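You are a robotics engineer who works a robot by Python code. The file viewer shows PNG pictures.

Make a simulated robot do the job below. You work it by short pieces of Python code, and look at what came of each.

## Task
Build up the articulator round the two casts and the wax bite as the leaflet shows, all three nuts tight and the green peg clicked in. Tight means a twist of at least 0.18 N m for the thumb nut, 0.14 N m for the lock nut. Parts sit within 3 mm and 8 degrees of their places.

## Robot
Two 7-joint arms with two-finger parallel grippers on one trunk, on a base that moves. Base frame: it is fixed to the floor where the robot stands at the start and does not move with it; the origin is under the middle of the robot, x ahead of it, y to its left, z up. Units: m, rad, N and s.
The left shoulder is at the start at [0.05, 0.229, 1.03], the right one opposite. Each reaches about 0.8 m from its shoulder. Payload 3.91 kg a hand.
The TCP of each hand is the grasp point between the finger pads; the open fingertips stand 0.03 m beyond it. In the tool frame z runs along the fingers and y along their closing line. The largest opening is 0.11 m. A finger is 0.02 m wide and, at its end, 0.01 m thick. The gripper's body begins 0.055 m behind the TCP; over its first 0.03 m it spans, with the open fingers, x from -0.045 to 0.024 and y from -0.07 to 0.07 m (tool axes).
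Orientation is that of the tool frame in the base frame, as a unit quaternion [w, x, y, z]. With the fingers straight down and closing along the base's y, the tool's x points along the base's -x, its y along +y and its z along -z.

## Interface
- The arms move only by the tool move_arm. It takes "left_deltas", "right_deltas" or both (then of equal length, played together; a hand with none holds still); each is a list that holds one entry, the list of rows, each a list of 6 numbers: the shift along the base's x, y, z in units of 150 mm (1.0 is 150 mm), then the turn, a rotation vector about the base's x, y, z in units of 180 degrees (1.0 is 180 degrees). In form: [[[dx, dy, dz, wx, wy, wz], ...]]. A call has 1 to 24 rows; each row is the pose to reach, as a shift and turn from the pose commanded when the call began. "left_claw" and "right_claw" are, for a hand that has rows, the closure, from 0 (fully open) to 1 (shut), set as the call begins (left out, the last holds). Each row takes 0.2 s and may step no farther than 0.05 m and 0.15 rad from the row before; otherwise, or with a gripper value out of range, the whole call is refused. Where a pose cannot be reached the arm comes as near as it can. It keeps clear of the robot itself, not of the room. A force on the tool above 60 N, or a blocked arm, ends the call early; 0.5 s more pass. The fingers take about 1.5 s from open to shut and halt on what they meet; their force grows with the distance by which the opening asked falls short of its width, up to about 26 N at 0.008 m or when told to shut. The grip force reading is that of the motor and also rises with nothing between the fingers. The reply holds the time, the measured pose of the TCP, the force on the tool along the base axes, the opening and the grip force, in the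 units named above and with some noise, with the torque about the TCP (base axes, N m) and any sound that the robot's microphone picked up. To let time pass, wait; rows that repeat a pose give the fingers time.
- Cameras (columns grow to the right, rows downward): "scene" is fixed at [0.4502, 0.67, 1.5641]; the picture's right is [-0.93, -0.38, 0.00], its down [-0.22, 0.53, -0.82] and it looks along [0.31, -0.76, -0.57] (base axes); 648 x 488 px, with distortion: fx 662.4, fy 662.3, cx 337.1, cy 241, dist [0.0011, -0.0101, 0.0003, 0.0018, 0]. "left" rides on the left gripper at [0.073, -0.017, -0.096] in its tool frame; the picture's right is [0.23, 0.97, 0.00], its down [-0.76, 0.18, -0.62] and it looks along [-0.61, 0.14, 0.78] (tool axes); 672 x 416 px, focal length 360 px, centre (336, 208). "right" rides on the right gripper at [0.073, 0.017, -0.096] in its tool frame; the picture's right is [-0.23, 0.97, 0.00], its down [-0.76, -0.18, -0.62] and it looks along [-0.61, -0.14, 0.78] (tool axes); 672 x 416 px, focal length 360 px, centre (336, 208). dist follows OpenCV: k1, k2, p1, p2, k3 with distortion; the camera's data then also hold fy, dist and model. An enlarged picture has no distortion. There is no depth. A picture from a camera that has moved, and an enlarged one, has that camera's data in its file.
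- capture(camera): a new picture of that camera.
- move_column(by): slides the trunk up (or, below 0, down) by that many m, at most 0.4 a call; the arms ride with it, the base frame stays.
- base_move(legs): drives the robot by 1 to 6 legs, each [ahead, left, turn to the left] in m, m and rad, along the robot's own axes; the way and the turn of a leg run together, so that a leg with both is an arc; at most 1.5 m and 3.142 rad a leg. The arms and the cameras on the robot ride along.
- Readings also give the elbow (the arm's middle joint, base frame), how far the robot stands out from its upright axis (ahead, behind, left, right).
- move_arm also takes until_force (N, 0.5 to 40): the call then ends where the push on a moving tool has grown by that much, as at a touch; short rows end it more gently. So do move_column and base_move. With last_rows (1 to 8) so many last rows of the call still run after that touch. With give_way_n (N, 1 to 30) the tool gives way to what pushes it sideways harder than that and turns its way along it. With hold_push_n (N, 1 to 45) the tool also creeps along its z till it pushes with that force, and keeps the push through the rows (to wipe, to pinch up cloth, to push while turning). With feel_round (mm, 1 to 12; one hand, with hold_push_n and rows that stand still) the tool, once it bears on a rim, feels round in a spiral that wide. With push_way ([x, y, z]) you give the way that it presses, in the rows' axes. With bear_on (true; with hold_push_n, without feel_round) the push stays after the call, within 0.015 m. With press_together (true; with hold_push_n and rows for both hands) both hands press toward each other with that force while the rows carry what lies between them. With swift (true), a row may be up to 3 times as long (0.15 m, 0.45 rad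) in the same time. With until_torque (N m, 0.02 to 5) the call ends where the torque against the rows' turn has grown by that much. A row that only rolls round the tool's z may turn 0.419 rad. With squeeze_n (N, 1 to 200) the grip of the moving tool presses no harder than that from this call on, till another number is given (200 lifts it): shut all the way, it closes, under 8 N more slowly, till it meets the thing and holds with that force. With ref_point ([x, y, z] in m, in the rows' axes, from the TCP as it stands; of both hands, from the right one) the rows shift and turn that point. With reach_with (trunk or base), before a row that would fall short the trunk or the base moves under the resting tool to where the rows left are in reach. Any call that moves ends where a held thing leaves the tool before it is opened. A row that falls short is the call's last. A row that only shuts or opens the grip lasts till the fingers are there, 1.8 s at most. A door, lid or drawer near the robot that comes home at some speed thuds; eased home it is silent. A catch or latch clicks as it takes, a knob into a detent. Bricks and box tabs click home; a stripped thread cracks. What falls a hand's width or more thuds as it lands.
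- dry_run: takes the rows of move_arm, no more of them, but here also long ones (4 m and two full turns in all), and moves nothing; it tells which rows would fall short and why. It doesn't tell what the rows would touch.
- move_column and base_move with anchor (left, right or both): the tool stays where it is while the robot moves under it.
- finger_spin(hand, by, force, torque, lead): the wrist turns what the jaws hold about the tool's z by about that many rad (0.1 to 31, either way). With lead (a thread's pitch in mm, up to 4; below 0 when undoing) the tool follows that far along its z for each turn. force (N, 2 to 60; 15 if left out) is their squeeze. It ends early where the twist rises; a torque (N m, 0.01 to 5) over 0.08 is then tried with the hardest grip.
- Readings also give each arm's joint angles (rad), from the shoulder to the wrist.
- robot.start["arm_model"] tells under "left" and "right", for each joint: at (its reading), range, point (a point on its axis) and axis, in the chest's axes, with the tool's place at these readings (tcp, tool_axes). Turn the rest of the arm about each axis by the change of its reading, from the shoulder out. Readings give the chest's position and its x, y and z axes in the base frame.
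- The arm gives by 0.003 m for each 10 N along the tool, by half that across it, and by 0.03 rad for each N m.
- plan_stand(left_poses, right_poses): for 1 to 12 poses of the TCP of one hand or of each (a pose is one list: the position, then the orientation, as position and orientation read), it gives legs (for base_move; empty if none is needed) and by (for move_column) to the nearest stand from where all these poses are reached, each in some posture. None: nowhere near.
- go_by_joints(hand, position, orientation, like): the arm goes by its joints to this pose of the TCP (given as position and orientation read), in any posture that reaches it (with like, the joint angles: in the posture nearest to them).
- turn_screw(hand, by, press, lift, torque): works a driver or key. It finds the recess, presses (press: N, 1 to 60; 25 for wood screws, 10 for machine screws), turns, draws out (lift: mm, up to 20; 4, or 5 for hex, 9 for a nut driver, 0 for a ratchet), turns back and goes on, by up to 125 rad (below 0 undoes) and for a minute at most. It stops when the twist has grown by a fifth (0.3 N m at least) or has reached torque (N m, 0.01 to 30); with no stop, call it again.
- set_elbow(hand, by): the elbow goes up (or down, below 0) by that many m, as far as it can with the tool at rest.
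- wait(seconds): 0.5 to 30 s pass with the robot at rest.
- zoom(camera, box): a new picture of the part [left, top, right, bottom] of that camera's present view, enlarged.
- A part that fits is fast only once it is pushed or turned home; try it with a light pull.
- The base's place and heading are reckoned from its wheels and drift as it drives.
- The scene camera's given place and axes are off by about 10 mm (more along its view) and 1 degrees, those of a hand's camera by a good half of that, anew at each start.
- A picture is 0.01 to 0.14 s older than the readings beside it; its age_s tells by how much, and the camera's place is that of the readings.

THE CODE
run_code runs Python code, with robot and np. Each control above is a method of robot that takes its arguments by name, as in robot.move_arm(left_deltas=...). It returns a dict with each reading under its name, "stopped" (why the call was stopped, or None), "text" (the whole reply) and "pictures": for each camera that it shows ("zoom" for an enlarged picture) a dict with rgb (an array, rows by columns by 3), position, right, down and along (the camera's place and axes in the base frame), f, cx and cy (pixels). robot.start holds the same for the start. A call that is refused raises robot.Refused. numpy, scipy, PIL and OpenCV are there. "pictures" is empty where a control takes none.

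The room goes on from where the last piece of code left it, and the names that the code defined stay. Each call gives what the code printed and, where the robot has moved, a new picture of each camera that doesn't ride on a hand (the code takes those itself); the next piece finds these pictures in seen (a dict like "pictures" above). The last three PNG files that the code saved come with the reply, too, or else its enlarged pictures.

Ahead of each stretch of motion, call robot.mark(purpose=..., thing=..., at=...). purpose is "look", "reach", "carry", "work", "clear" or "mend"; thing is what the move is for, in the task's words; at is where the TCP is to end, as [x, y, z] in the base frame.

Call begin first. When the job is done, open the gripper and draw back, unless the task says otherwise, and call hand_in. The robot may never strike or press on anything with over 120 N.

Request:
begin()

```text
The code runs in /workdir/runs/start0.
time: 0.0
left_position: [0.3771, 0.1755, 1.1805]
left_orientation: [0.0, 0.0, 1.0, 0.0]
left_wrist_force: [0.6, 0.2, -0.2]
left_moment: [-0.02, 0.0, 0.08]
left_finger_gap: 0.1101
left_gripper_force: 0.1
left_joint angles: [2.442, 0.614, -1.669, 1.489, -0.859, 2.011, -2.138]
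left_elbow: [0.2232, 0.3914, 1.2319]
right_position: [0.3873, -0.1519, 1.1964]
right_orientation: [0.0, 0.0, 1.0, 0.002]
right_wrist_force: [1.4, 0.4, -0.3]
right_moment: [-0.03, -0.02, -0.01]
right_finger_gap: 0.1101
right_gripper_force: 0.1
right_joint angles: [2.461, 0.517, -1.696, 1.379, -0.836, 2.011, -2.159]
right_elbow: [0.2296, -0.3623, 1.2476]
trunk travel left (down, up): [-0.25, 0.253]
robot x, y, heading: [-0.0007, 0.0003, -0.003]
stands out: [0.435, 0.295, 0.457, 0.431]
chest position: [-0.0002, -0.0002, 1.0301]
chest axes: [[1.0, 0.0, 0.0], [0.0, 1.0, 0.0], [0.0, 0.0, 1.0]]
at 0 s; pictures: scene
```

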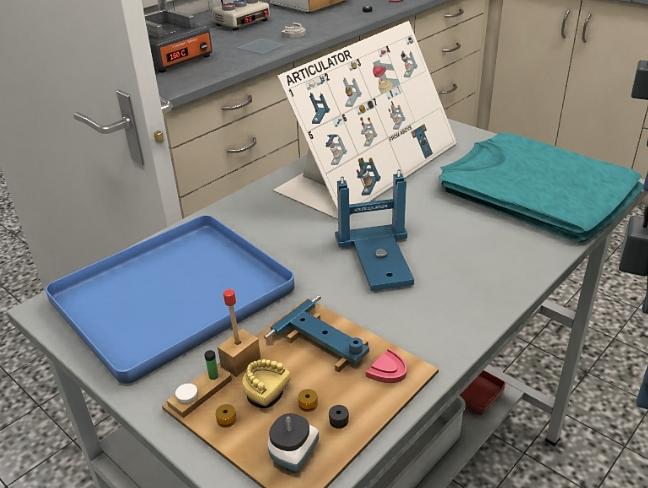

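```python
from PIL import Image
import numpy as np, cv2
def save(p,name,scale=1):
    im=Image.fromarray(np.asarray(p['rgb']).astype(np.uint8))
    if scale!=1: im=im.resize((int(im.width*scale),int(im.height*scale)),Image.LANCZOS)
    im.save(name)
print(robot.start.keys())
print(robot.start['arm_model'])
r=robot.zoom(camera='scene',box=[270,15,470,215])
print(r.keys(), r['text'])
z=r['pictures']['zoom']; print({k:v for k,v in z.items() if k!='rgb'}, z['rgb'].shape)
save(z,'leaf.png')
r=robot.zoom(camera='scene',box=[155,275,445,488]); save(r['pictures']['zoom'],'parts.png')
r=robot.zoom(camera='scene',box=[310,160,440,300]); save(r['pictures']['zoom'],'base.png')
```

```text
dict_keys(['stopped', 'text', 'time', 'left_position', 'left_orientation', 'left_wrist_force', 'left_moment', 'left_finger_gap', 'left_gripper_force', 'left_joint angles', 'left_elbow', 'right_position', 'right_orientation', 'right_wrist_force', 'right_moment', 'right_finger_gap', 'right_gripper_force', 'right_joint angles', 'right_elbow', 'trunk travel left (down, up)', 'robot x, y, heading', 'stands out', 'chest position', 'chest axes', 'pictures', 'arm_model'])
{'left': {'at': [2.44102, 0.61488, -1.66819, 1.48946, -0.8587, 2.00992, -2.13768], 'range': [[-1.15192, 2.96706], [-0.40143, 2.56563], [-2.56563, 2.56563], [0.03491, 2.51327], [-2.86234, 2.86234], [-2.00713, 2.00713], [-3.00197, 3.00197]], 'point': [[0.05, 0.1646, 0.0], [0.05, 0.229, 0.0], [0.099, 0.2827, 0.0581], [0.2221, 0.3916, 0.2011], [0.2785, 0.3311, 0.2538], [0.3776, 0.1754, 0.3407], [0.3777, 0.1754, 0.2857]], 'axis': [[0.0, -1.0, 0.0], [-0.7645, 0.0, 0.6446], [-0.5265, -0.5769, -0.6245], [0.7247, 0.0795, -0.6844], [-0.4857, 0.7634, -0.4257], [0.8435, 0.5371, 0.0008], [-0.001, 0.0001, 1.0]], 'slides': [False, False, False, False,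 False, False, False], 'tcp': [0.3778, 0.1754, 0.1507], 'tool_axes': [[-1.0, -0.0002, -0.001], [-0.0002, 1.0, -0.0001], [0.001, -0.0001, -1.0]]}, 'right': {'at': [2.46144, 0.51697, -1.69716, 1.37898, -0.83531, 2.00992, -2.15897], 'range': [[-1.15192, 2.96706], [-0.40143, 2.56563], [-2.56563, 2.56563], [0.03491, 2.51327], [-2.86234, 2.86234], [-2.00713, 2.00713], [-3.00197, 3.00197]], 'point': [[0.05, -0.1646, 0.0], [0.05, -0.229, 0.0], [0.1008, -0.275, 0.0629], [0.2276, -0.365, 0.2156], [0.2851, -0.3057, 0.2685], [0.3877, -0.1522, 0.3553], [0.3877, -0.1522, 0.3003]], 'axis': [[0.0, -1.0, 0.0], [0.7775, 0.0, -0.6289], [0.5468, -0.4942, 0.6759], [-0.7321, 0.1095, 0.6723], [0.5031, 0.7523, 0.4253], [-0.8317, 0.5552, 0.0018], [-0.0014, 0.0011, -1.0]], 'slides': [False, False, False, False, False, False, False], 'tcp': [0.3875, -0.152, 0.1653], 'tool_axes': [[-1.0, 0.0005, 0.0014], [0.0005, 1.0, 0.0011], [-0.0014, 0.0011, -1.0]]}}
dict_keys(['stopped', 'text', '2.44 times; it has an f, cx and cy of its own', 'pictures']) 2.44 times; it has an f, cx and cy of its own
{'position': array([0.4502, 0.67  , 1.5641]), 'right': array([-0.9258, -0.3781,  0.    ]), 'down': array([-0.2159,  0.5285, -0.8211]), 'along': array([ 0.3105, -0.7601, -0.5709]), 'f': 1613.2, 'cx': 244.1, 'cy': 550.8, 'age_s': 0.03} (488, 648, 3)
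at 0 s; pictures: leaf.png, parts.png, base.png
```

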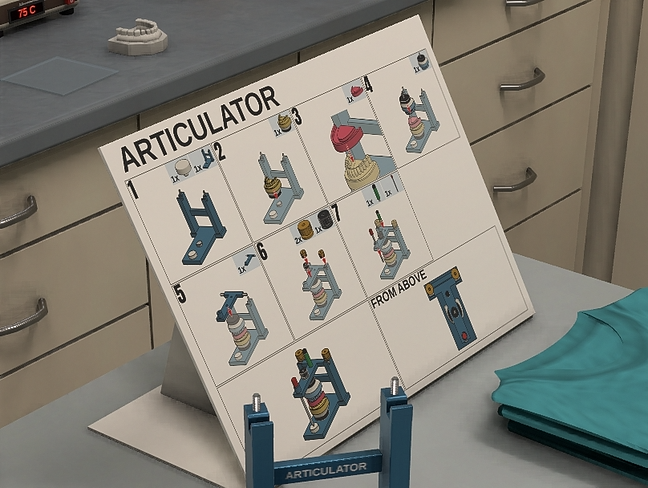

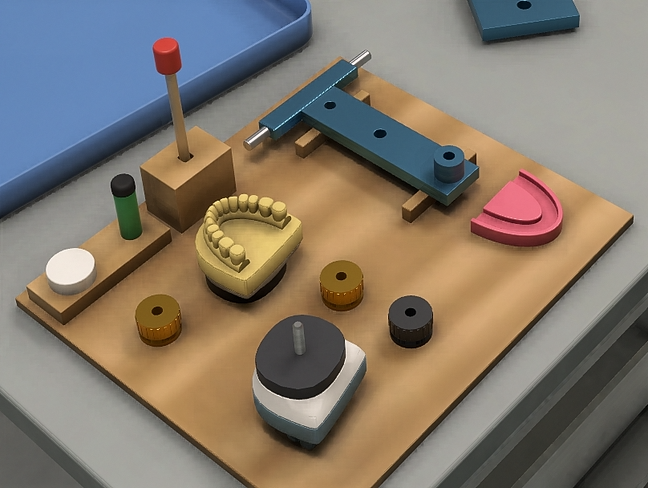

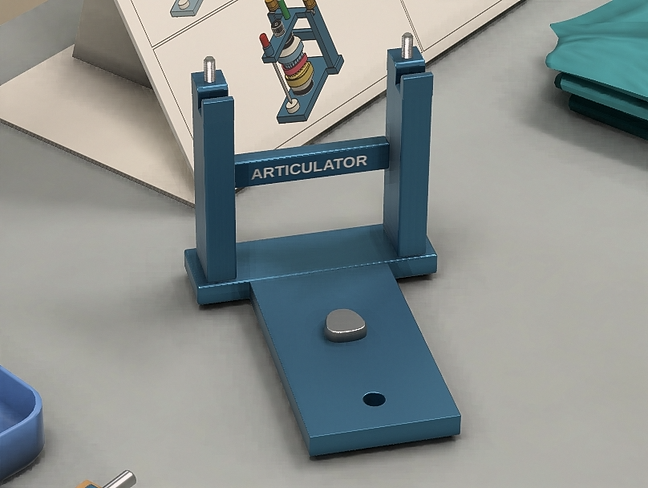

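```python
def zoom(cam,box,name,scale=1.5):
    r=robot.zoom(camera=cam,box=box); z=r['pictures']['zoom']; save(z,name,scale); return z
zoom('scene',[282,62,372,130],'l1.png',2)
zoom('scene',[345,38,435,106],'l2.png',2)
zoom('scene',[308,92,398,168],'l3.png',2)
```

```text
at 0 s; pictures: l1.png, l2.png, l3.png
```

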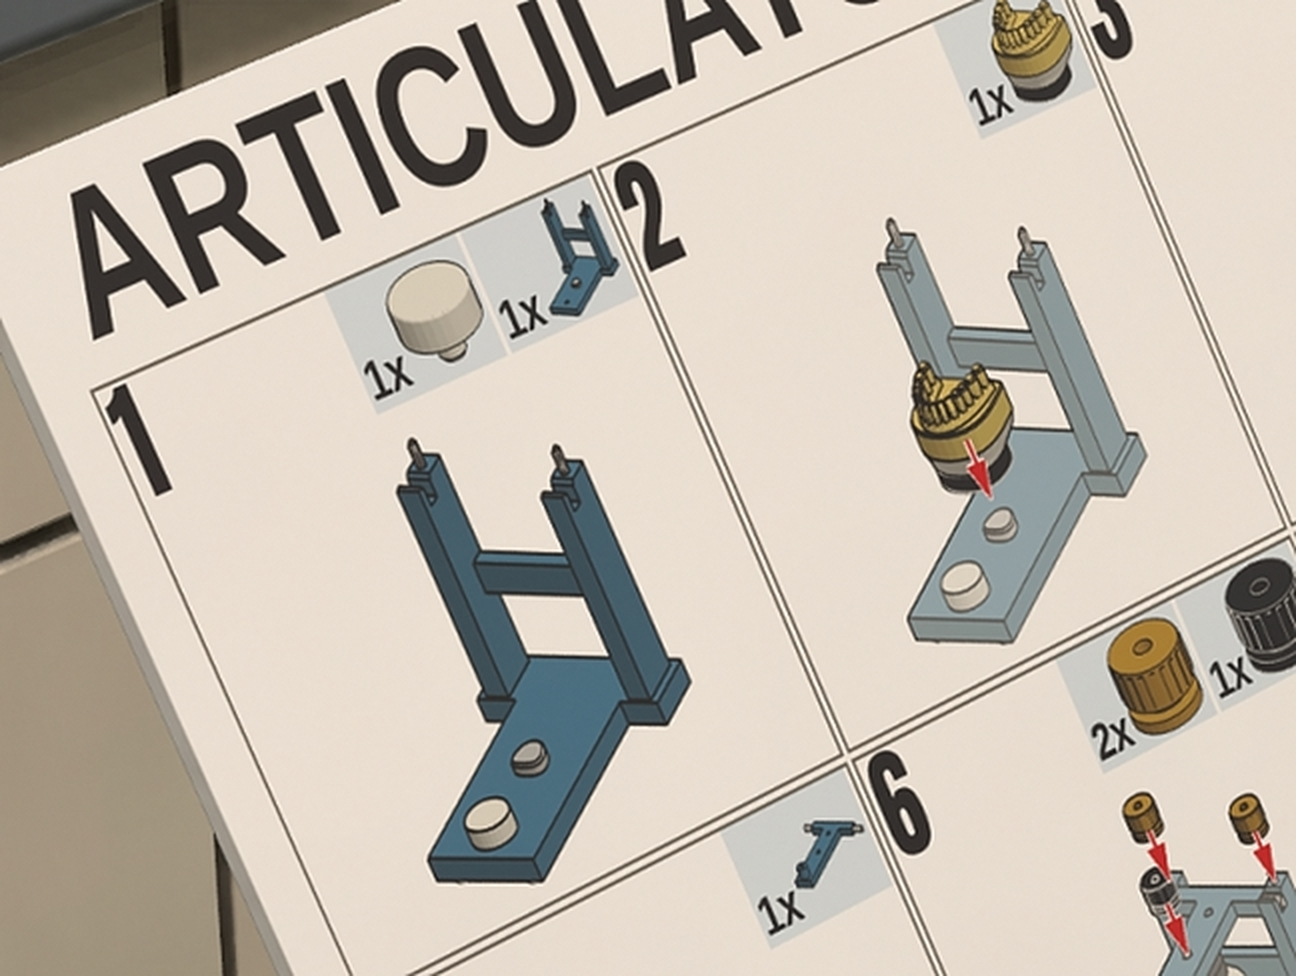

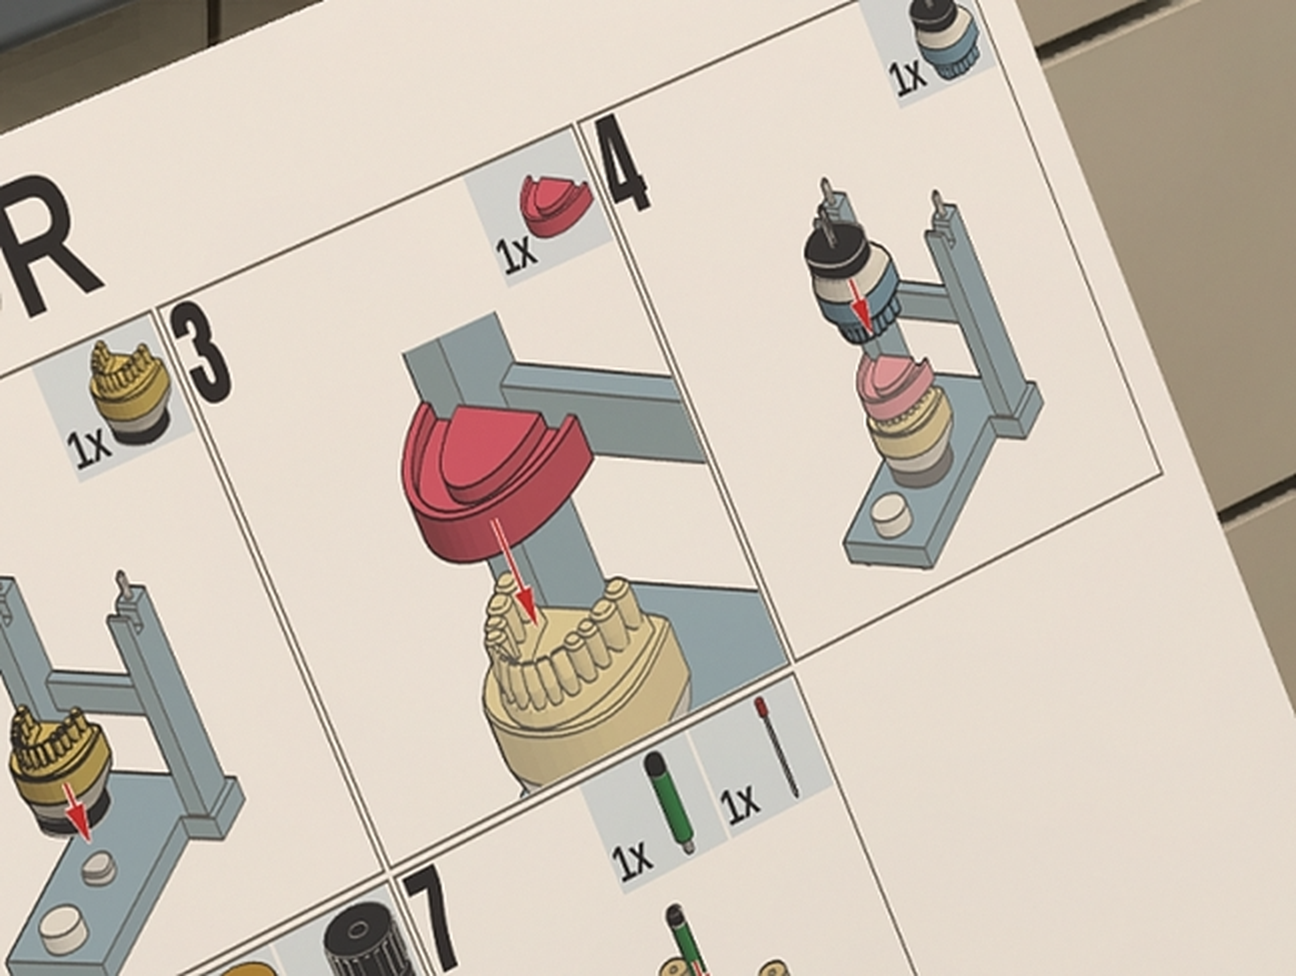

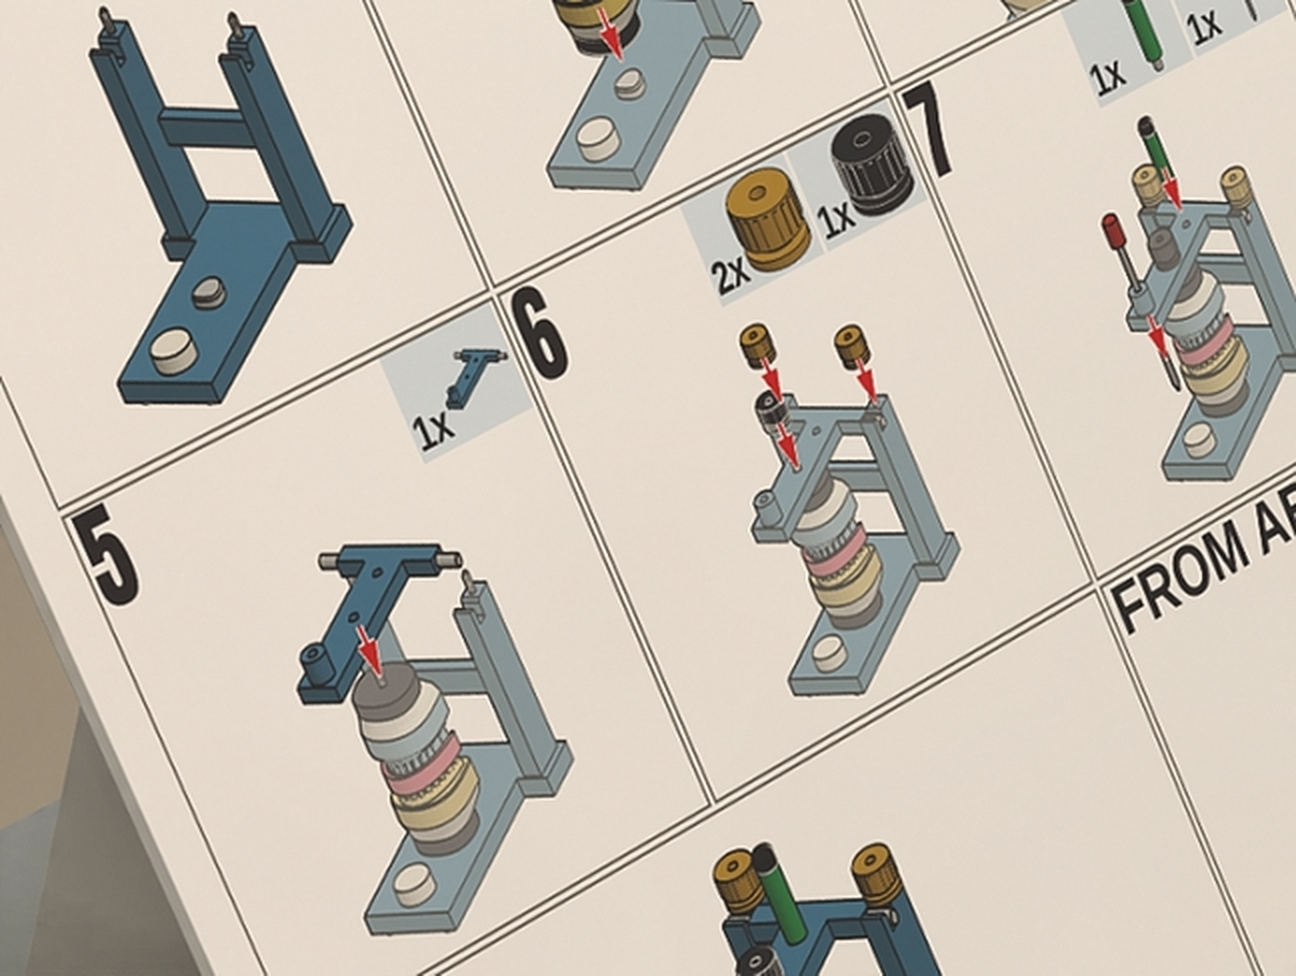

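```python
zoom('scene',[345,80,425,140],'l4.png',2)
zoom('scene',[335,145,415,205],'l5.png',2)
zoom('scene',[380,110,460,170],'l6.png',2)
```

```text
at 0 s; pictures: l4.png, l5.png, l6.png
```

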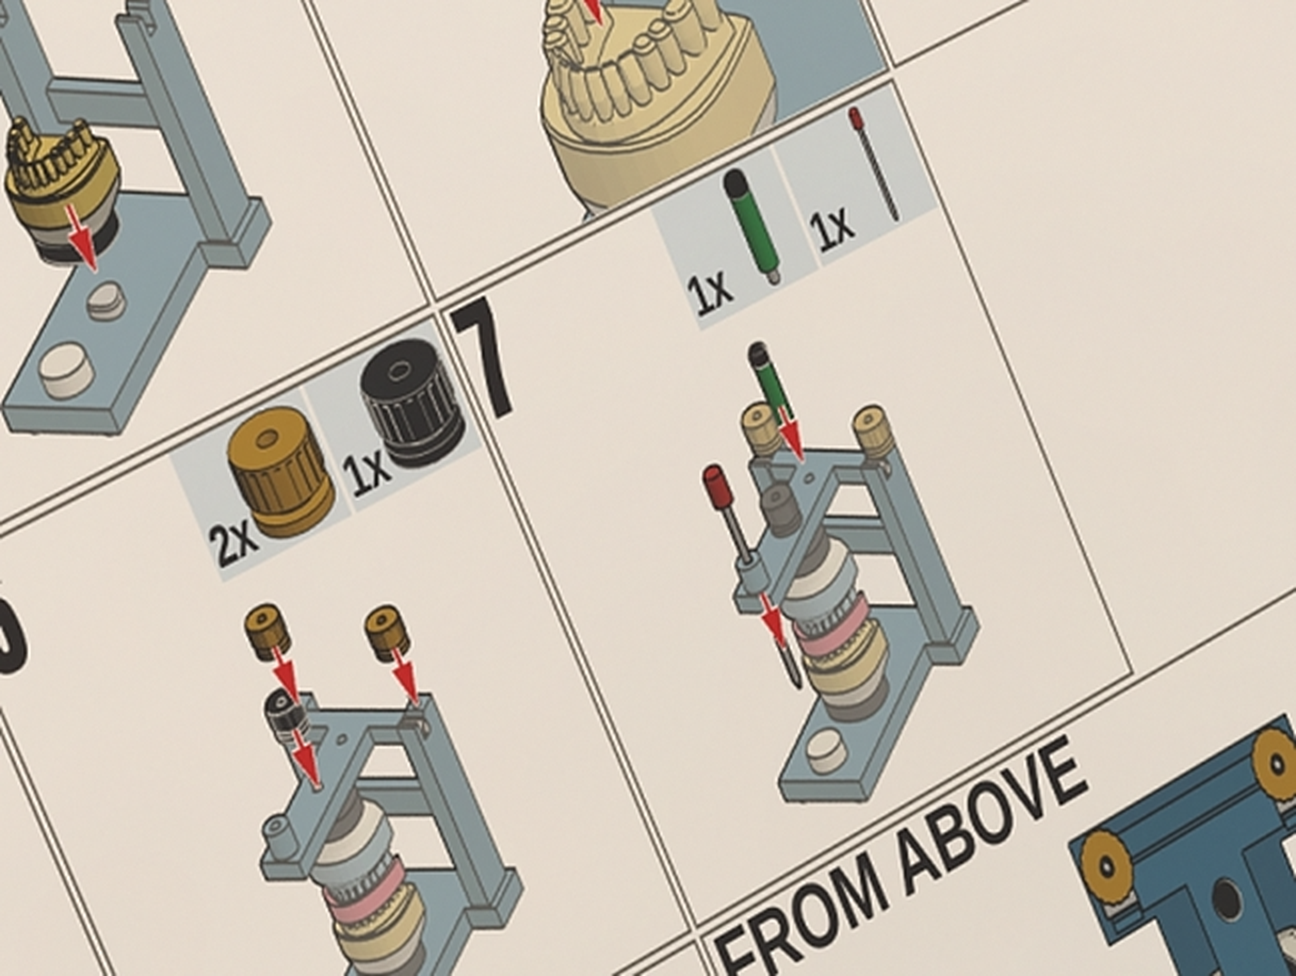

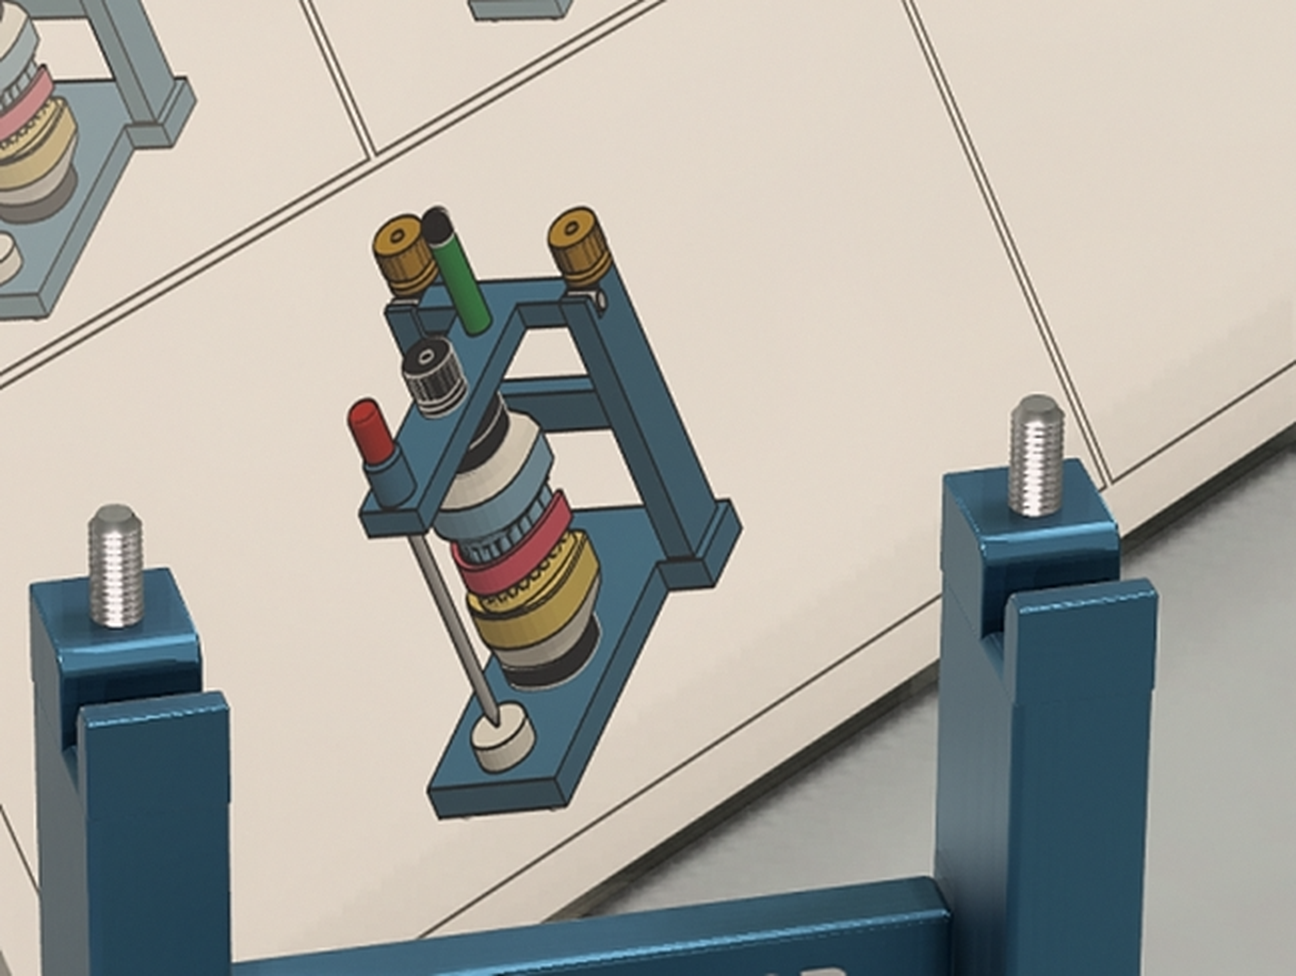

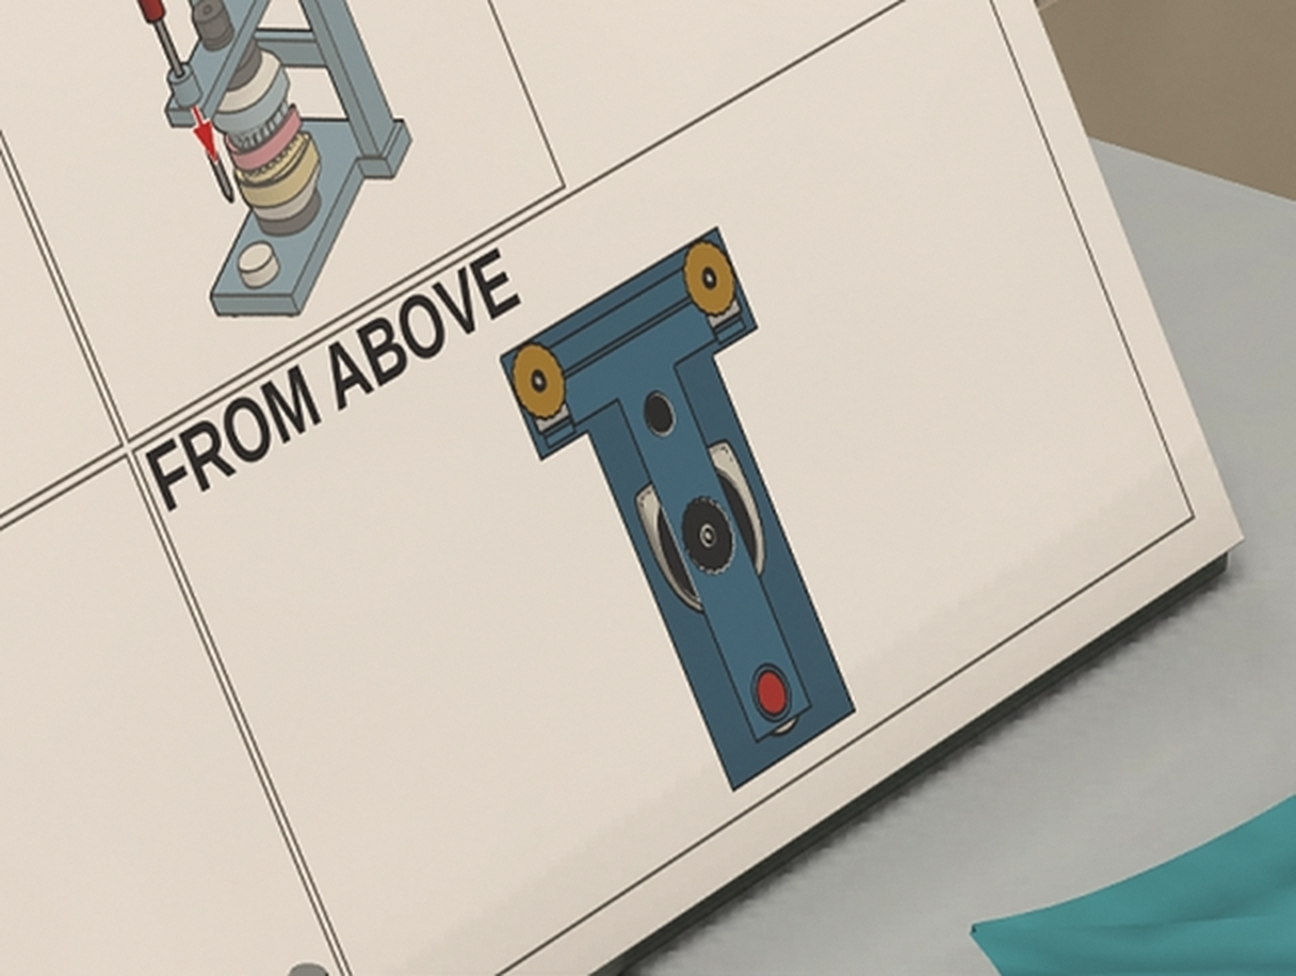

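```python
L0=robot.capture(camera='left')['pictures']['left']; R0=robot.capture(camera='right')['pictures']['right']
save(L0,'L.png',1.5); save(R0,'R.png',1.5)
print({k:v for k,v in L0.items() if k!='rgb'});print({k:v for k,v in R0.items() if k!='rgb'})
S0=robot.start['pictures']['scene'];print({k:v for k,v in S0.items() if k!='rgb'})
```

```text
{'position': array([0.3047, 0.16  , 1.2752]), 'right': array([-0.2285,  0.9736, -0.001 ]), 'down': array([0.7599, 0.179 , 0.6249]), 'along': array([ 0.6085,  0.142 , -0.7808]), 'f': 360.5, 'cx': 336.0, 'cy': 208.0, 'age_s': 0.023}
{'position': array([ 0.3142, -0.1345,  1.2911]), 'right': array([0.2283, 0.9736, 0.001 ]), 'down': array([ 0.762 , -0.1792,  0.6222]), 'along': array([ 0.606 , -0.1413, -0.7828]), 'f': 360.5, 'cx': 336.0, 'cy': 208.0, 'age_s': 0.029}
{'position': array([0.4502, 0.67  , 1.5641]), 'right': array([-0.9258, -0.3781,  0.    ]), 'down': array([-0.2159,  0.5285, -0.8211]), 'along': array([ 0.3105, -0.7601, -0.5709]), 'f': 662.4, 'cx': 337.1, 'cy': 241.0, 'fy': 662.3, 'dist': array([ 0.0011, -0.0101,  0.0003,  0.0018,  0.    ]), 'model': 'radial', 'age_s': 0.03}
at 0 s; pictures: L.png, R.png
```

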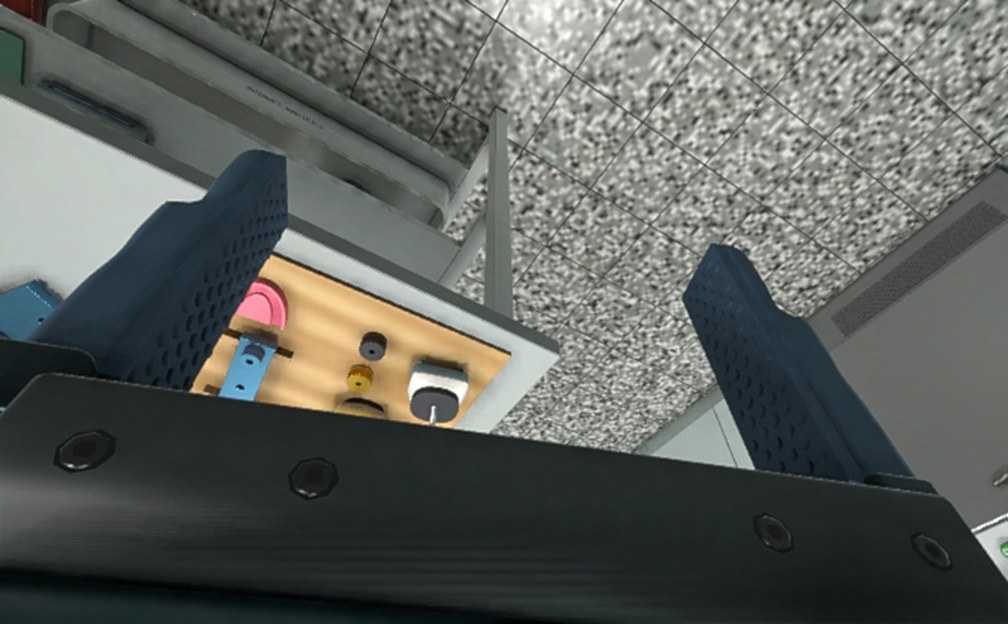

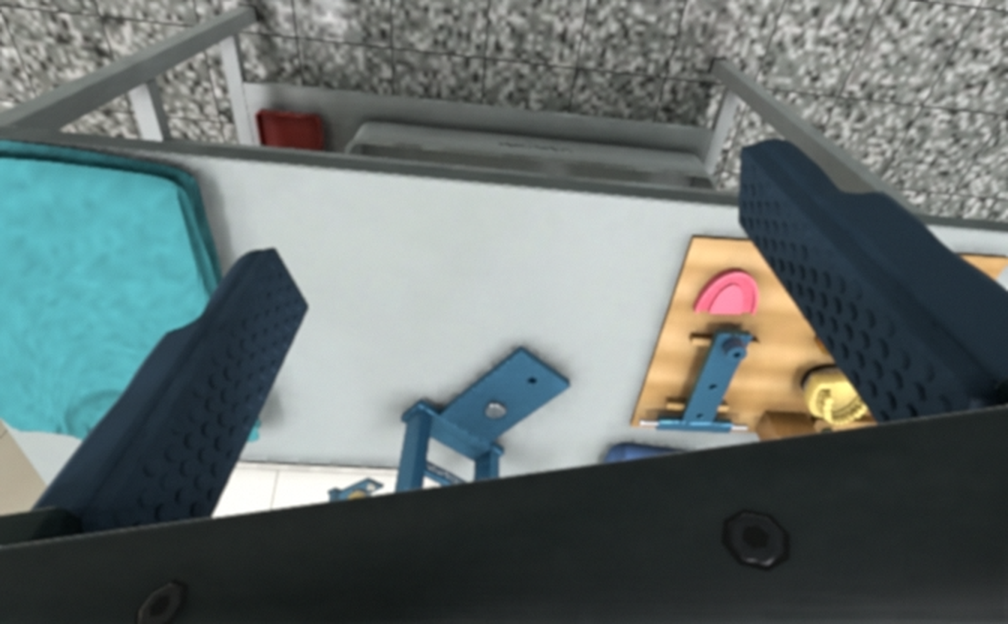

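```python
Z={}
Z['a']=zoom('scene',[160,335,268,416],'a.png',2)
Z['b']=zoom('scene',[205,280,313,361],'b.png',2)
Z['c']=zoom('scene',[215,350,323,431],'c.png',2)
```

```text
at 0 s; pictures: a.png, b.png, c.png
```

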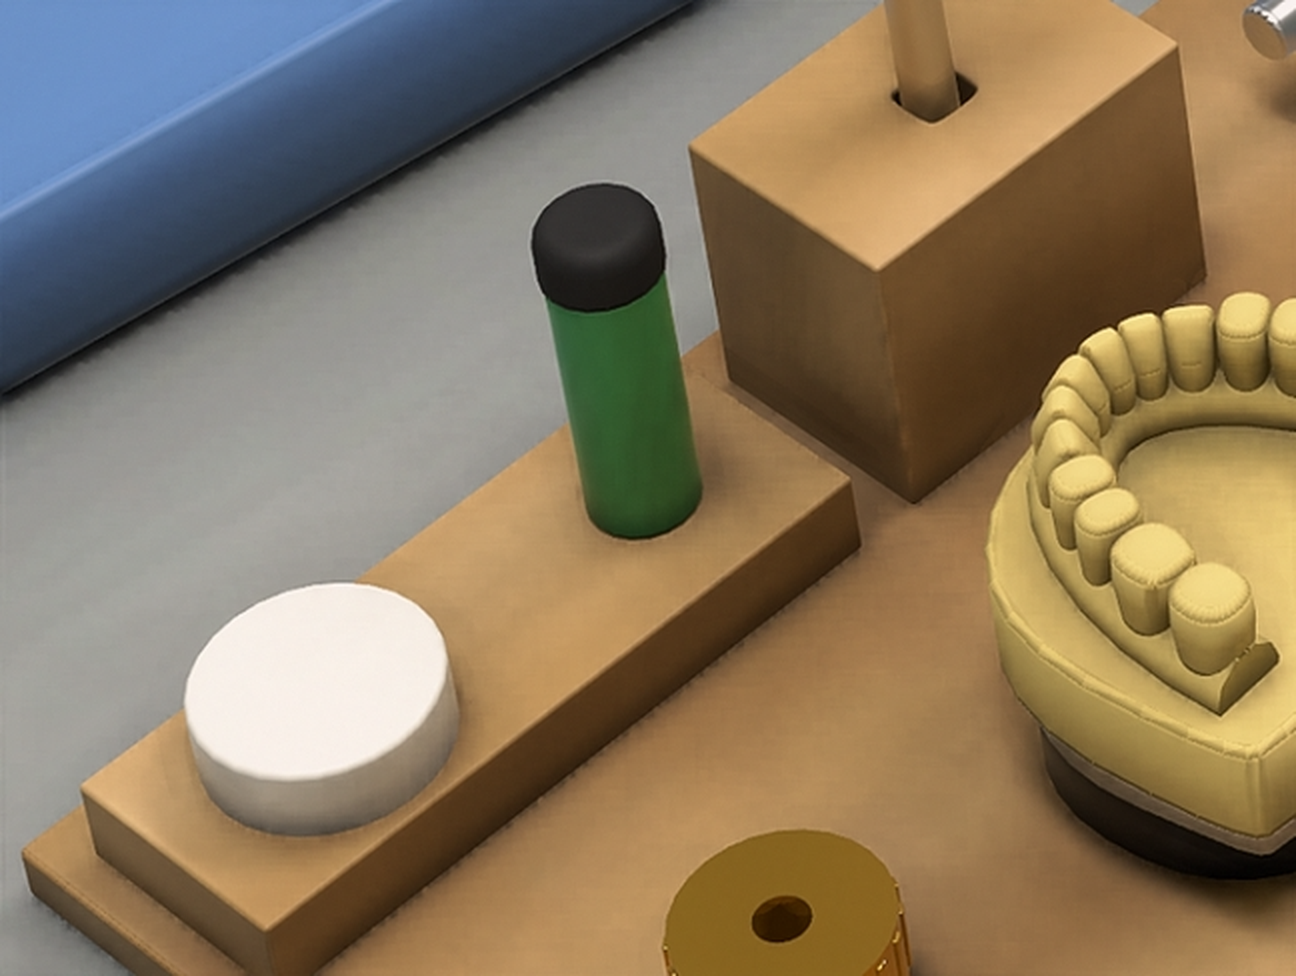

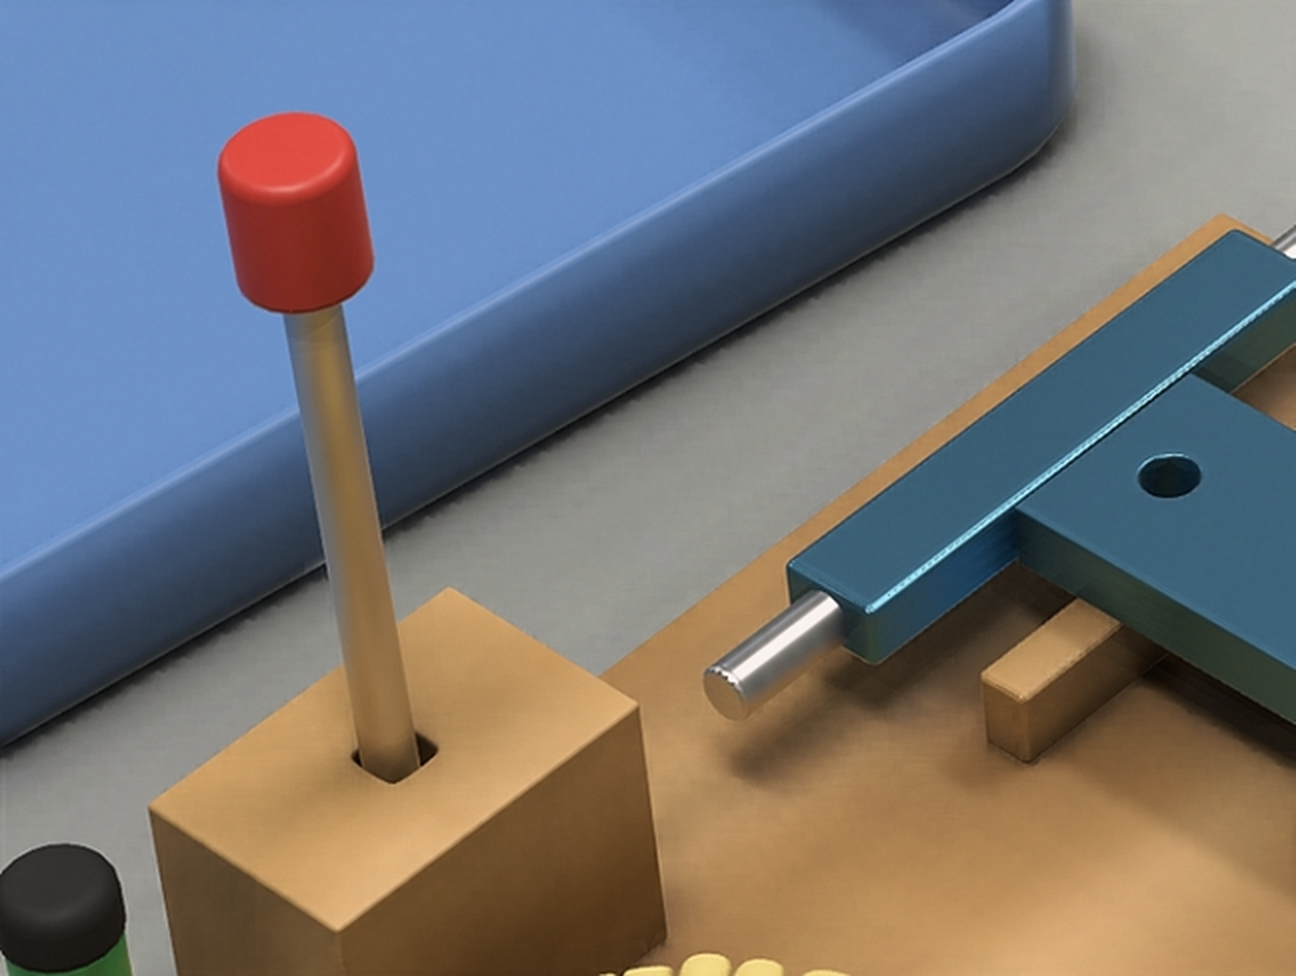

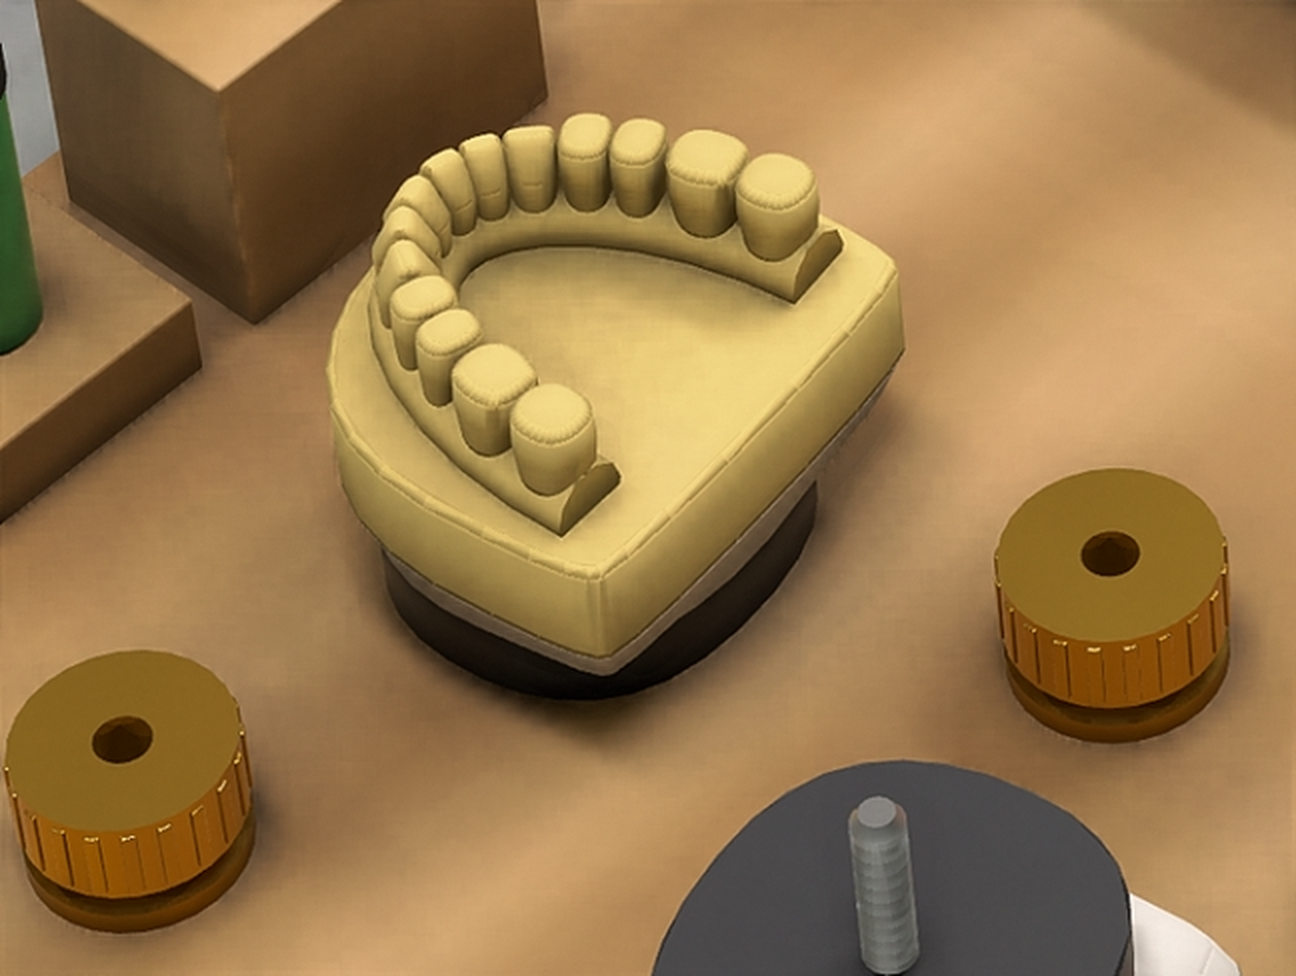

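```python
Z['d']=zoom('scene',[250,395,358,476],'d.png',2)
Z['e']=zoom('scene',[262,290,370,371],'e.png',2)
Z['f']=zoom('scene',[335,325,443,406],'f.png',2)
```

```text
at 0 s; pictures: d.png, e.png, f.png
```

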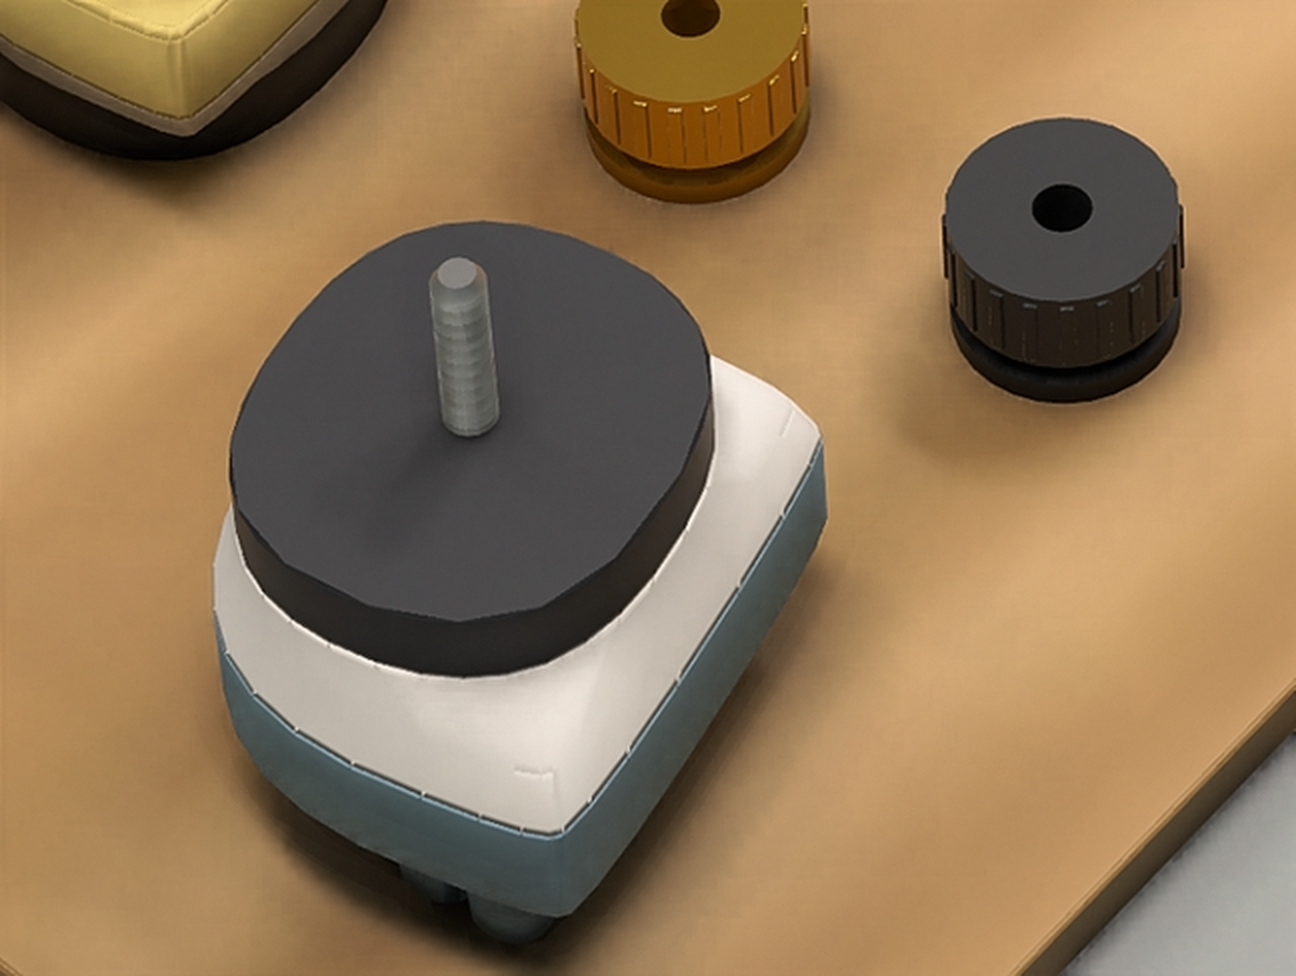

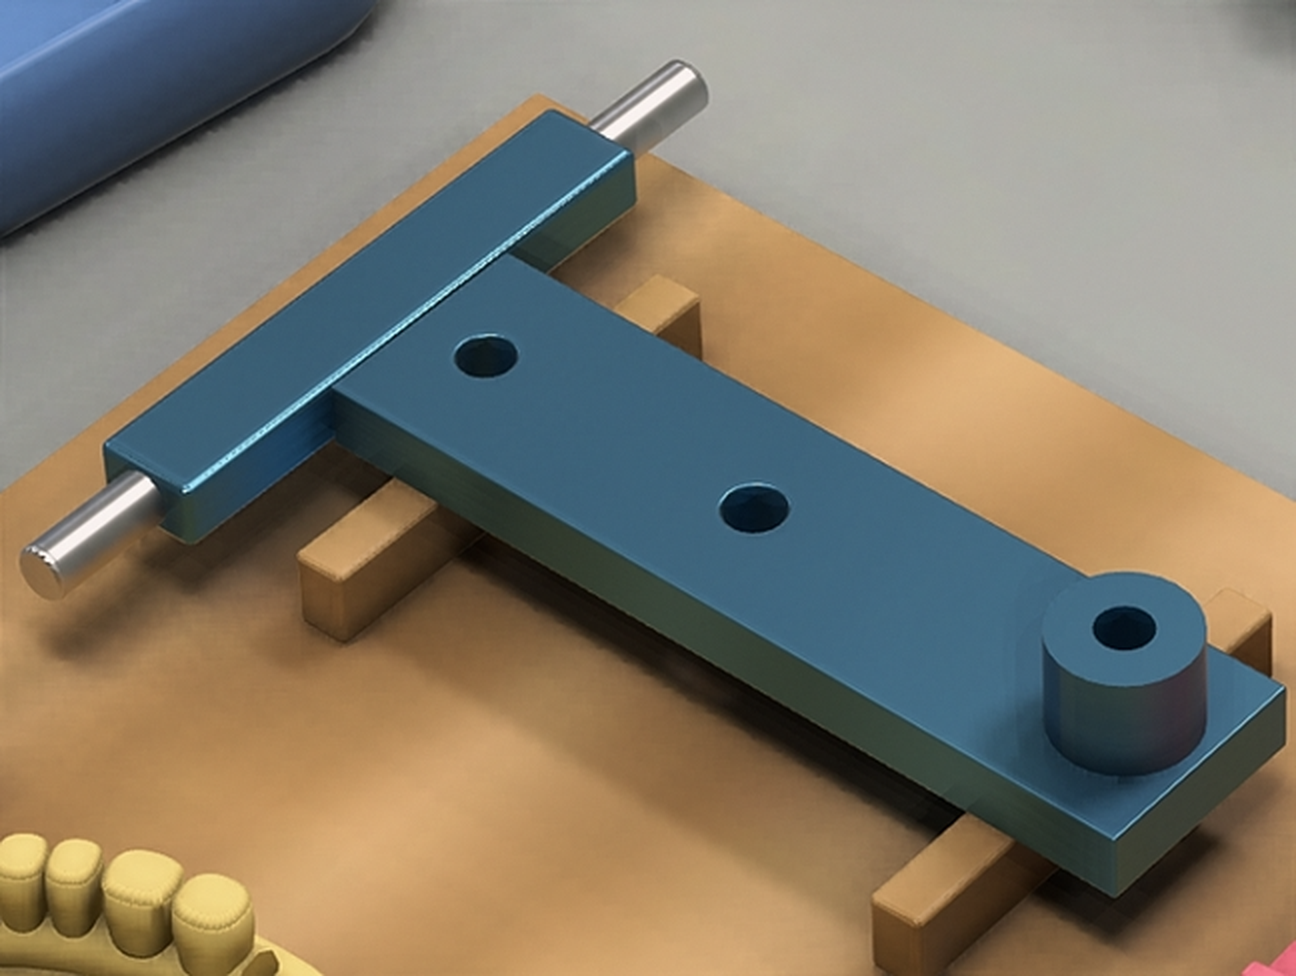

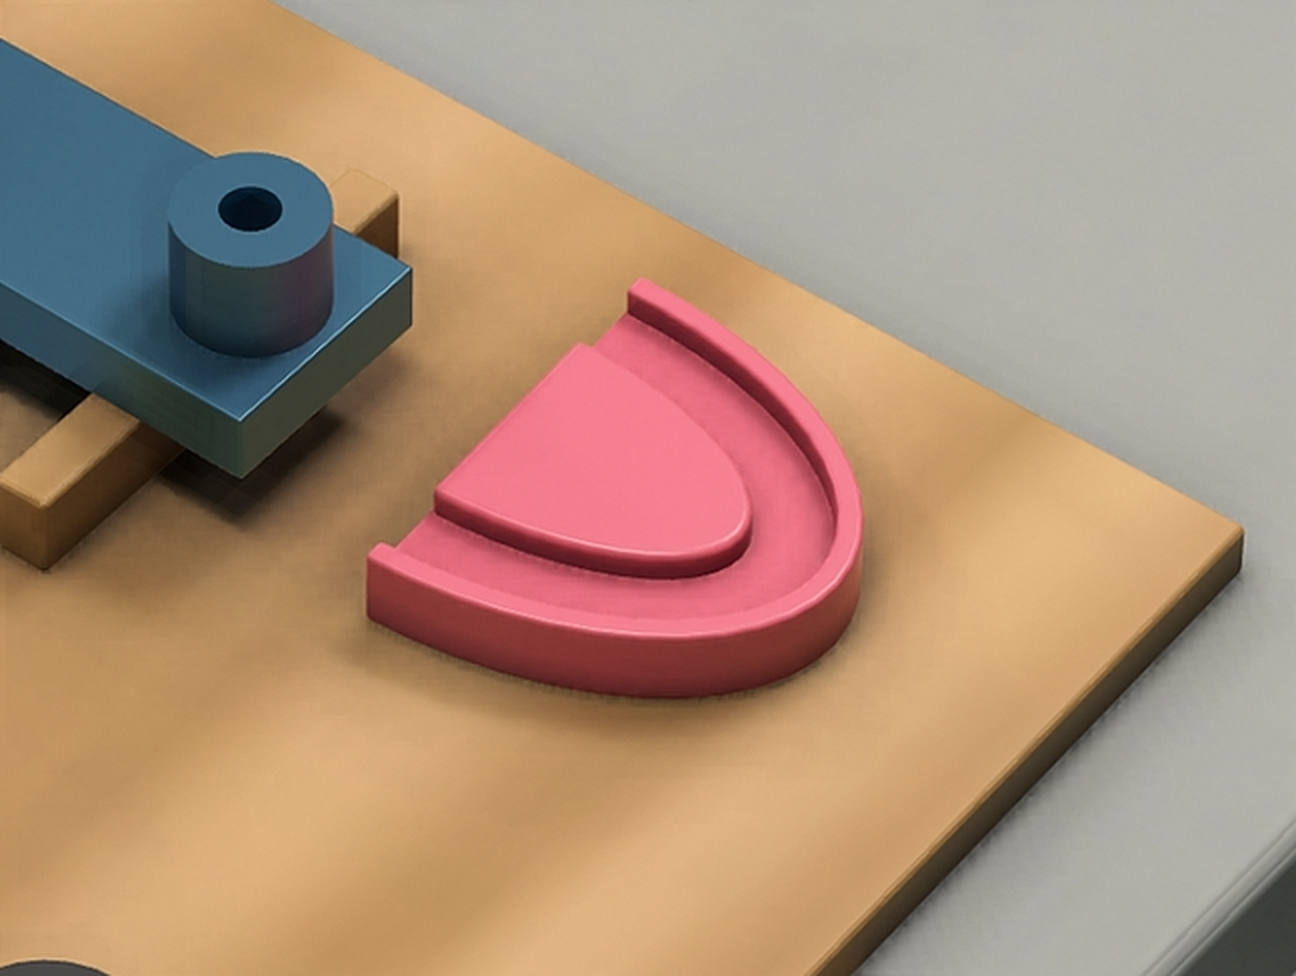

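```python
Z['g']=zoom('scene',[322,218,430,299],'g.png',2)
Z['h']=zoom('scene',[320,163,428,244],'h.png',2)
```

```text
at 0 s; pictures: g.png, h.png
```

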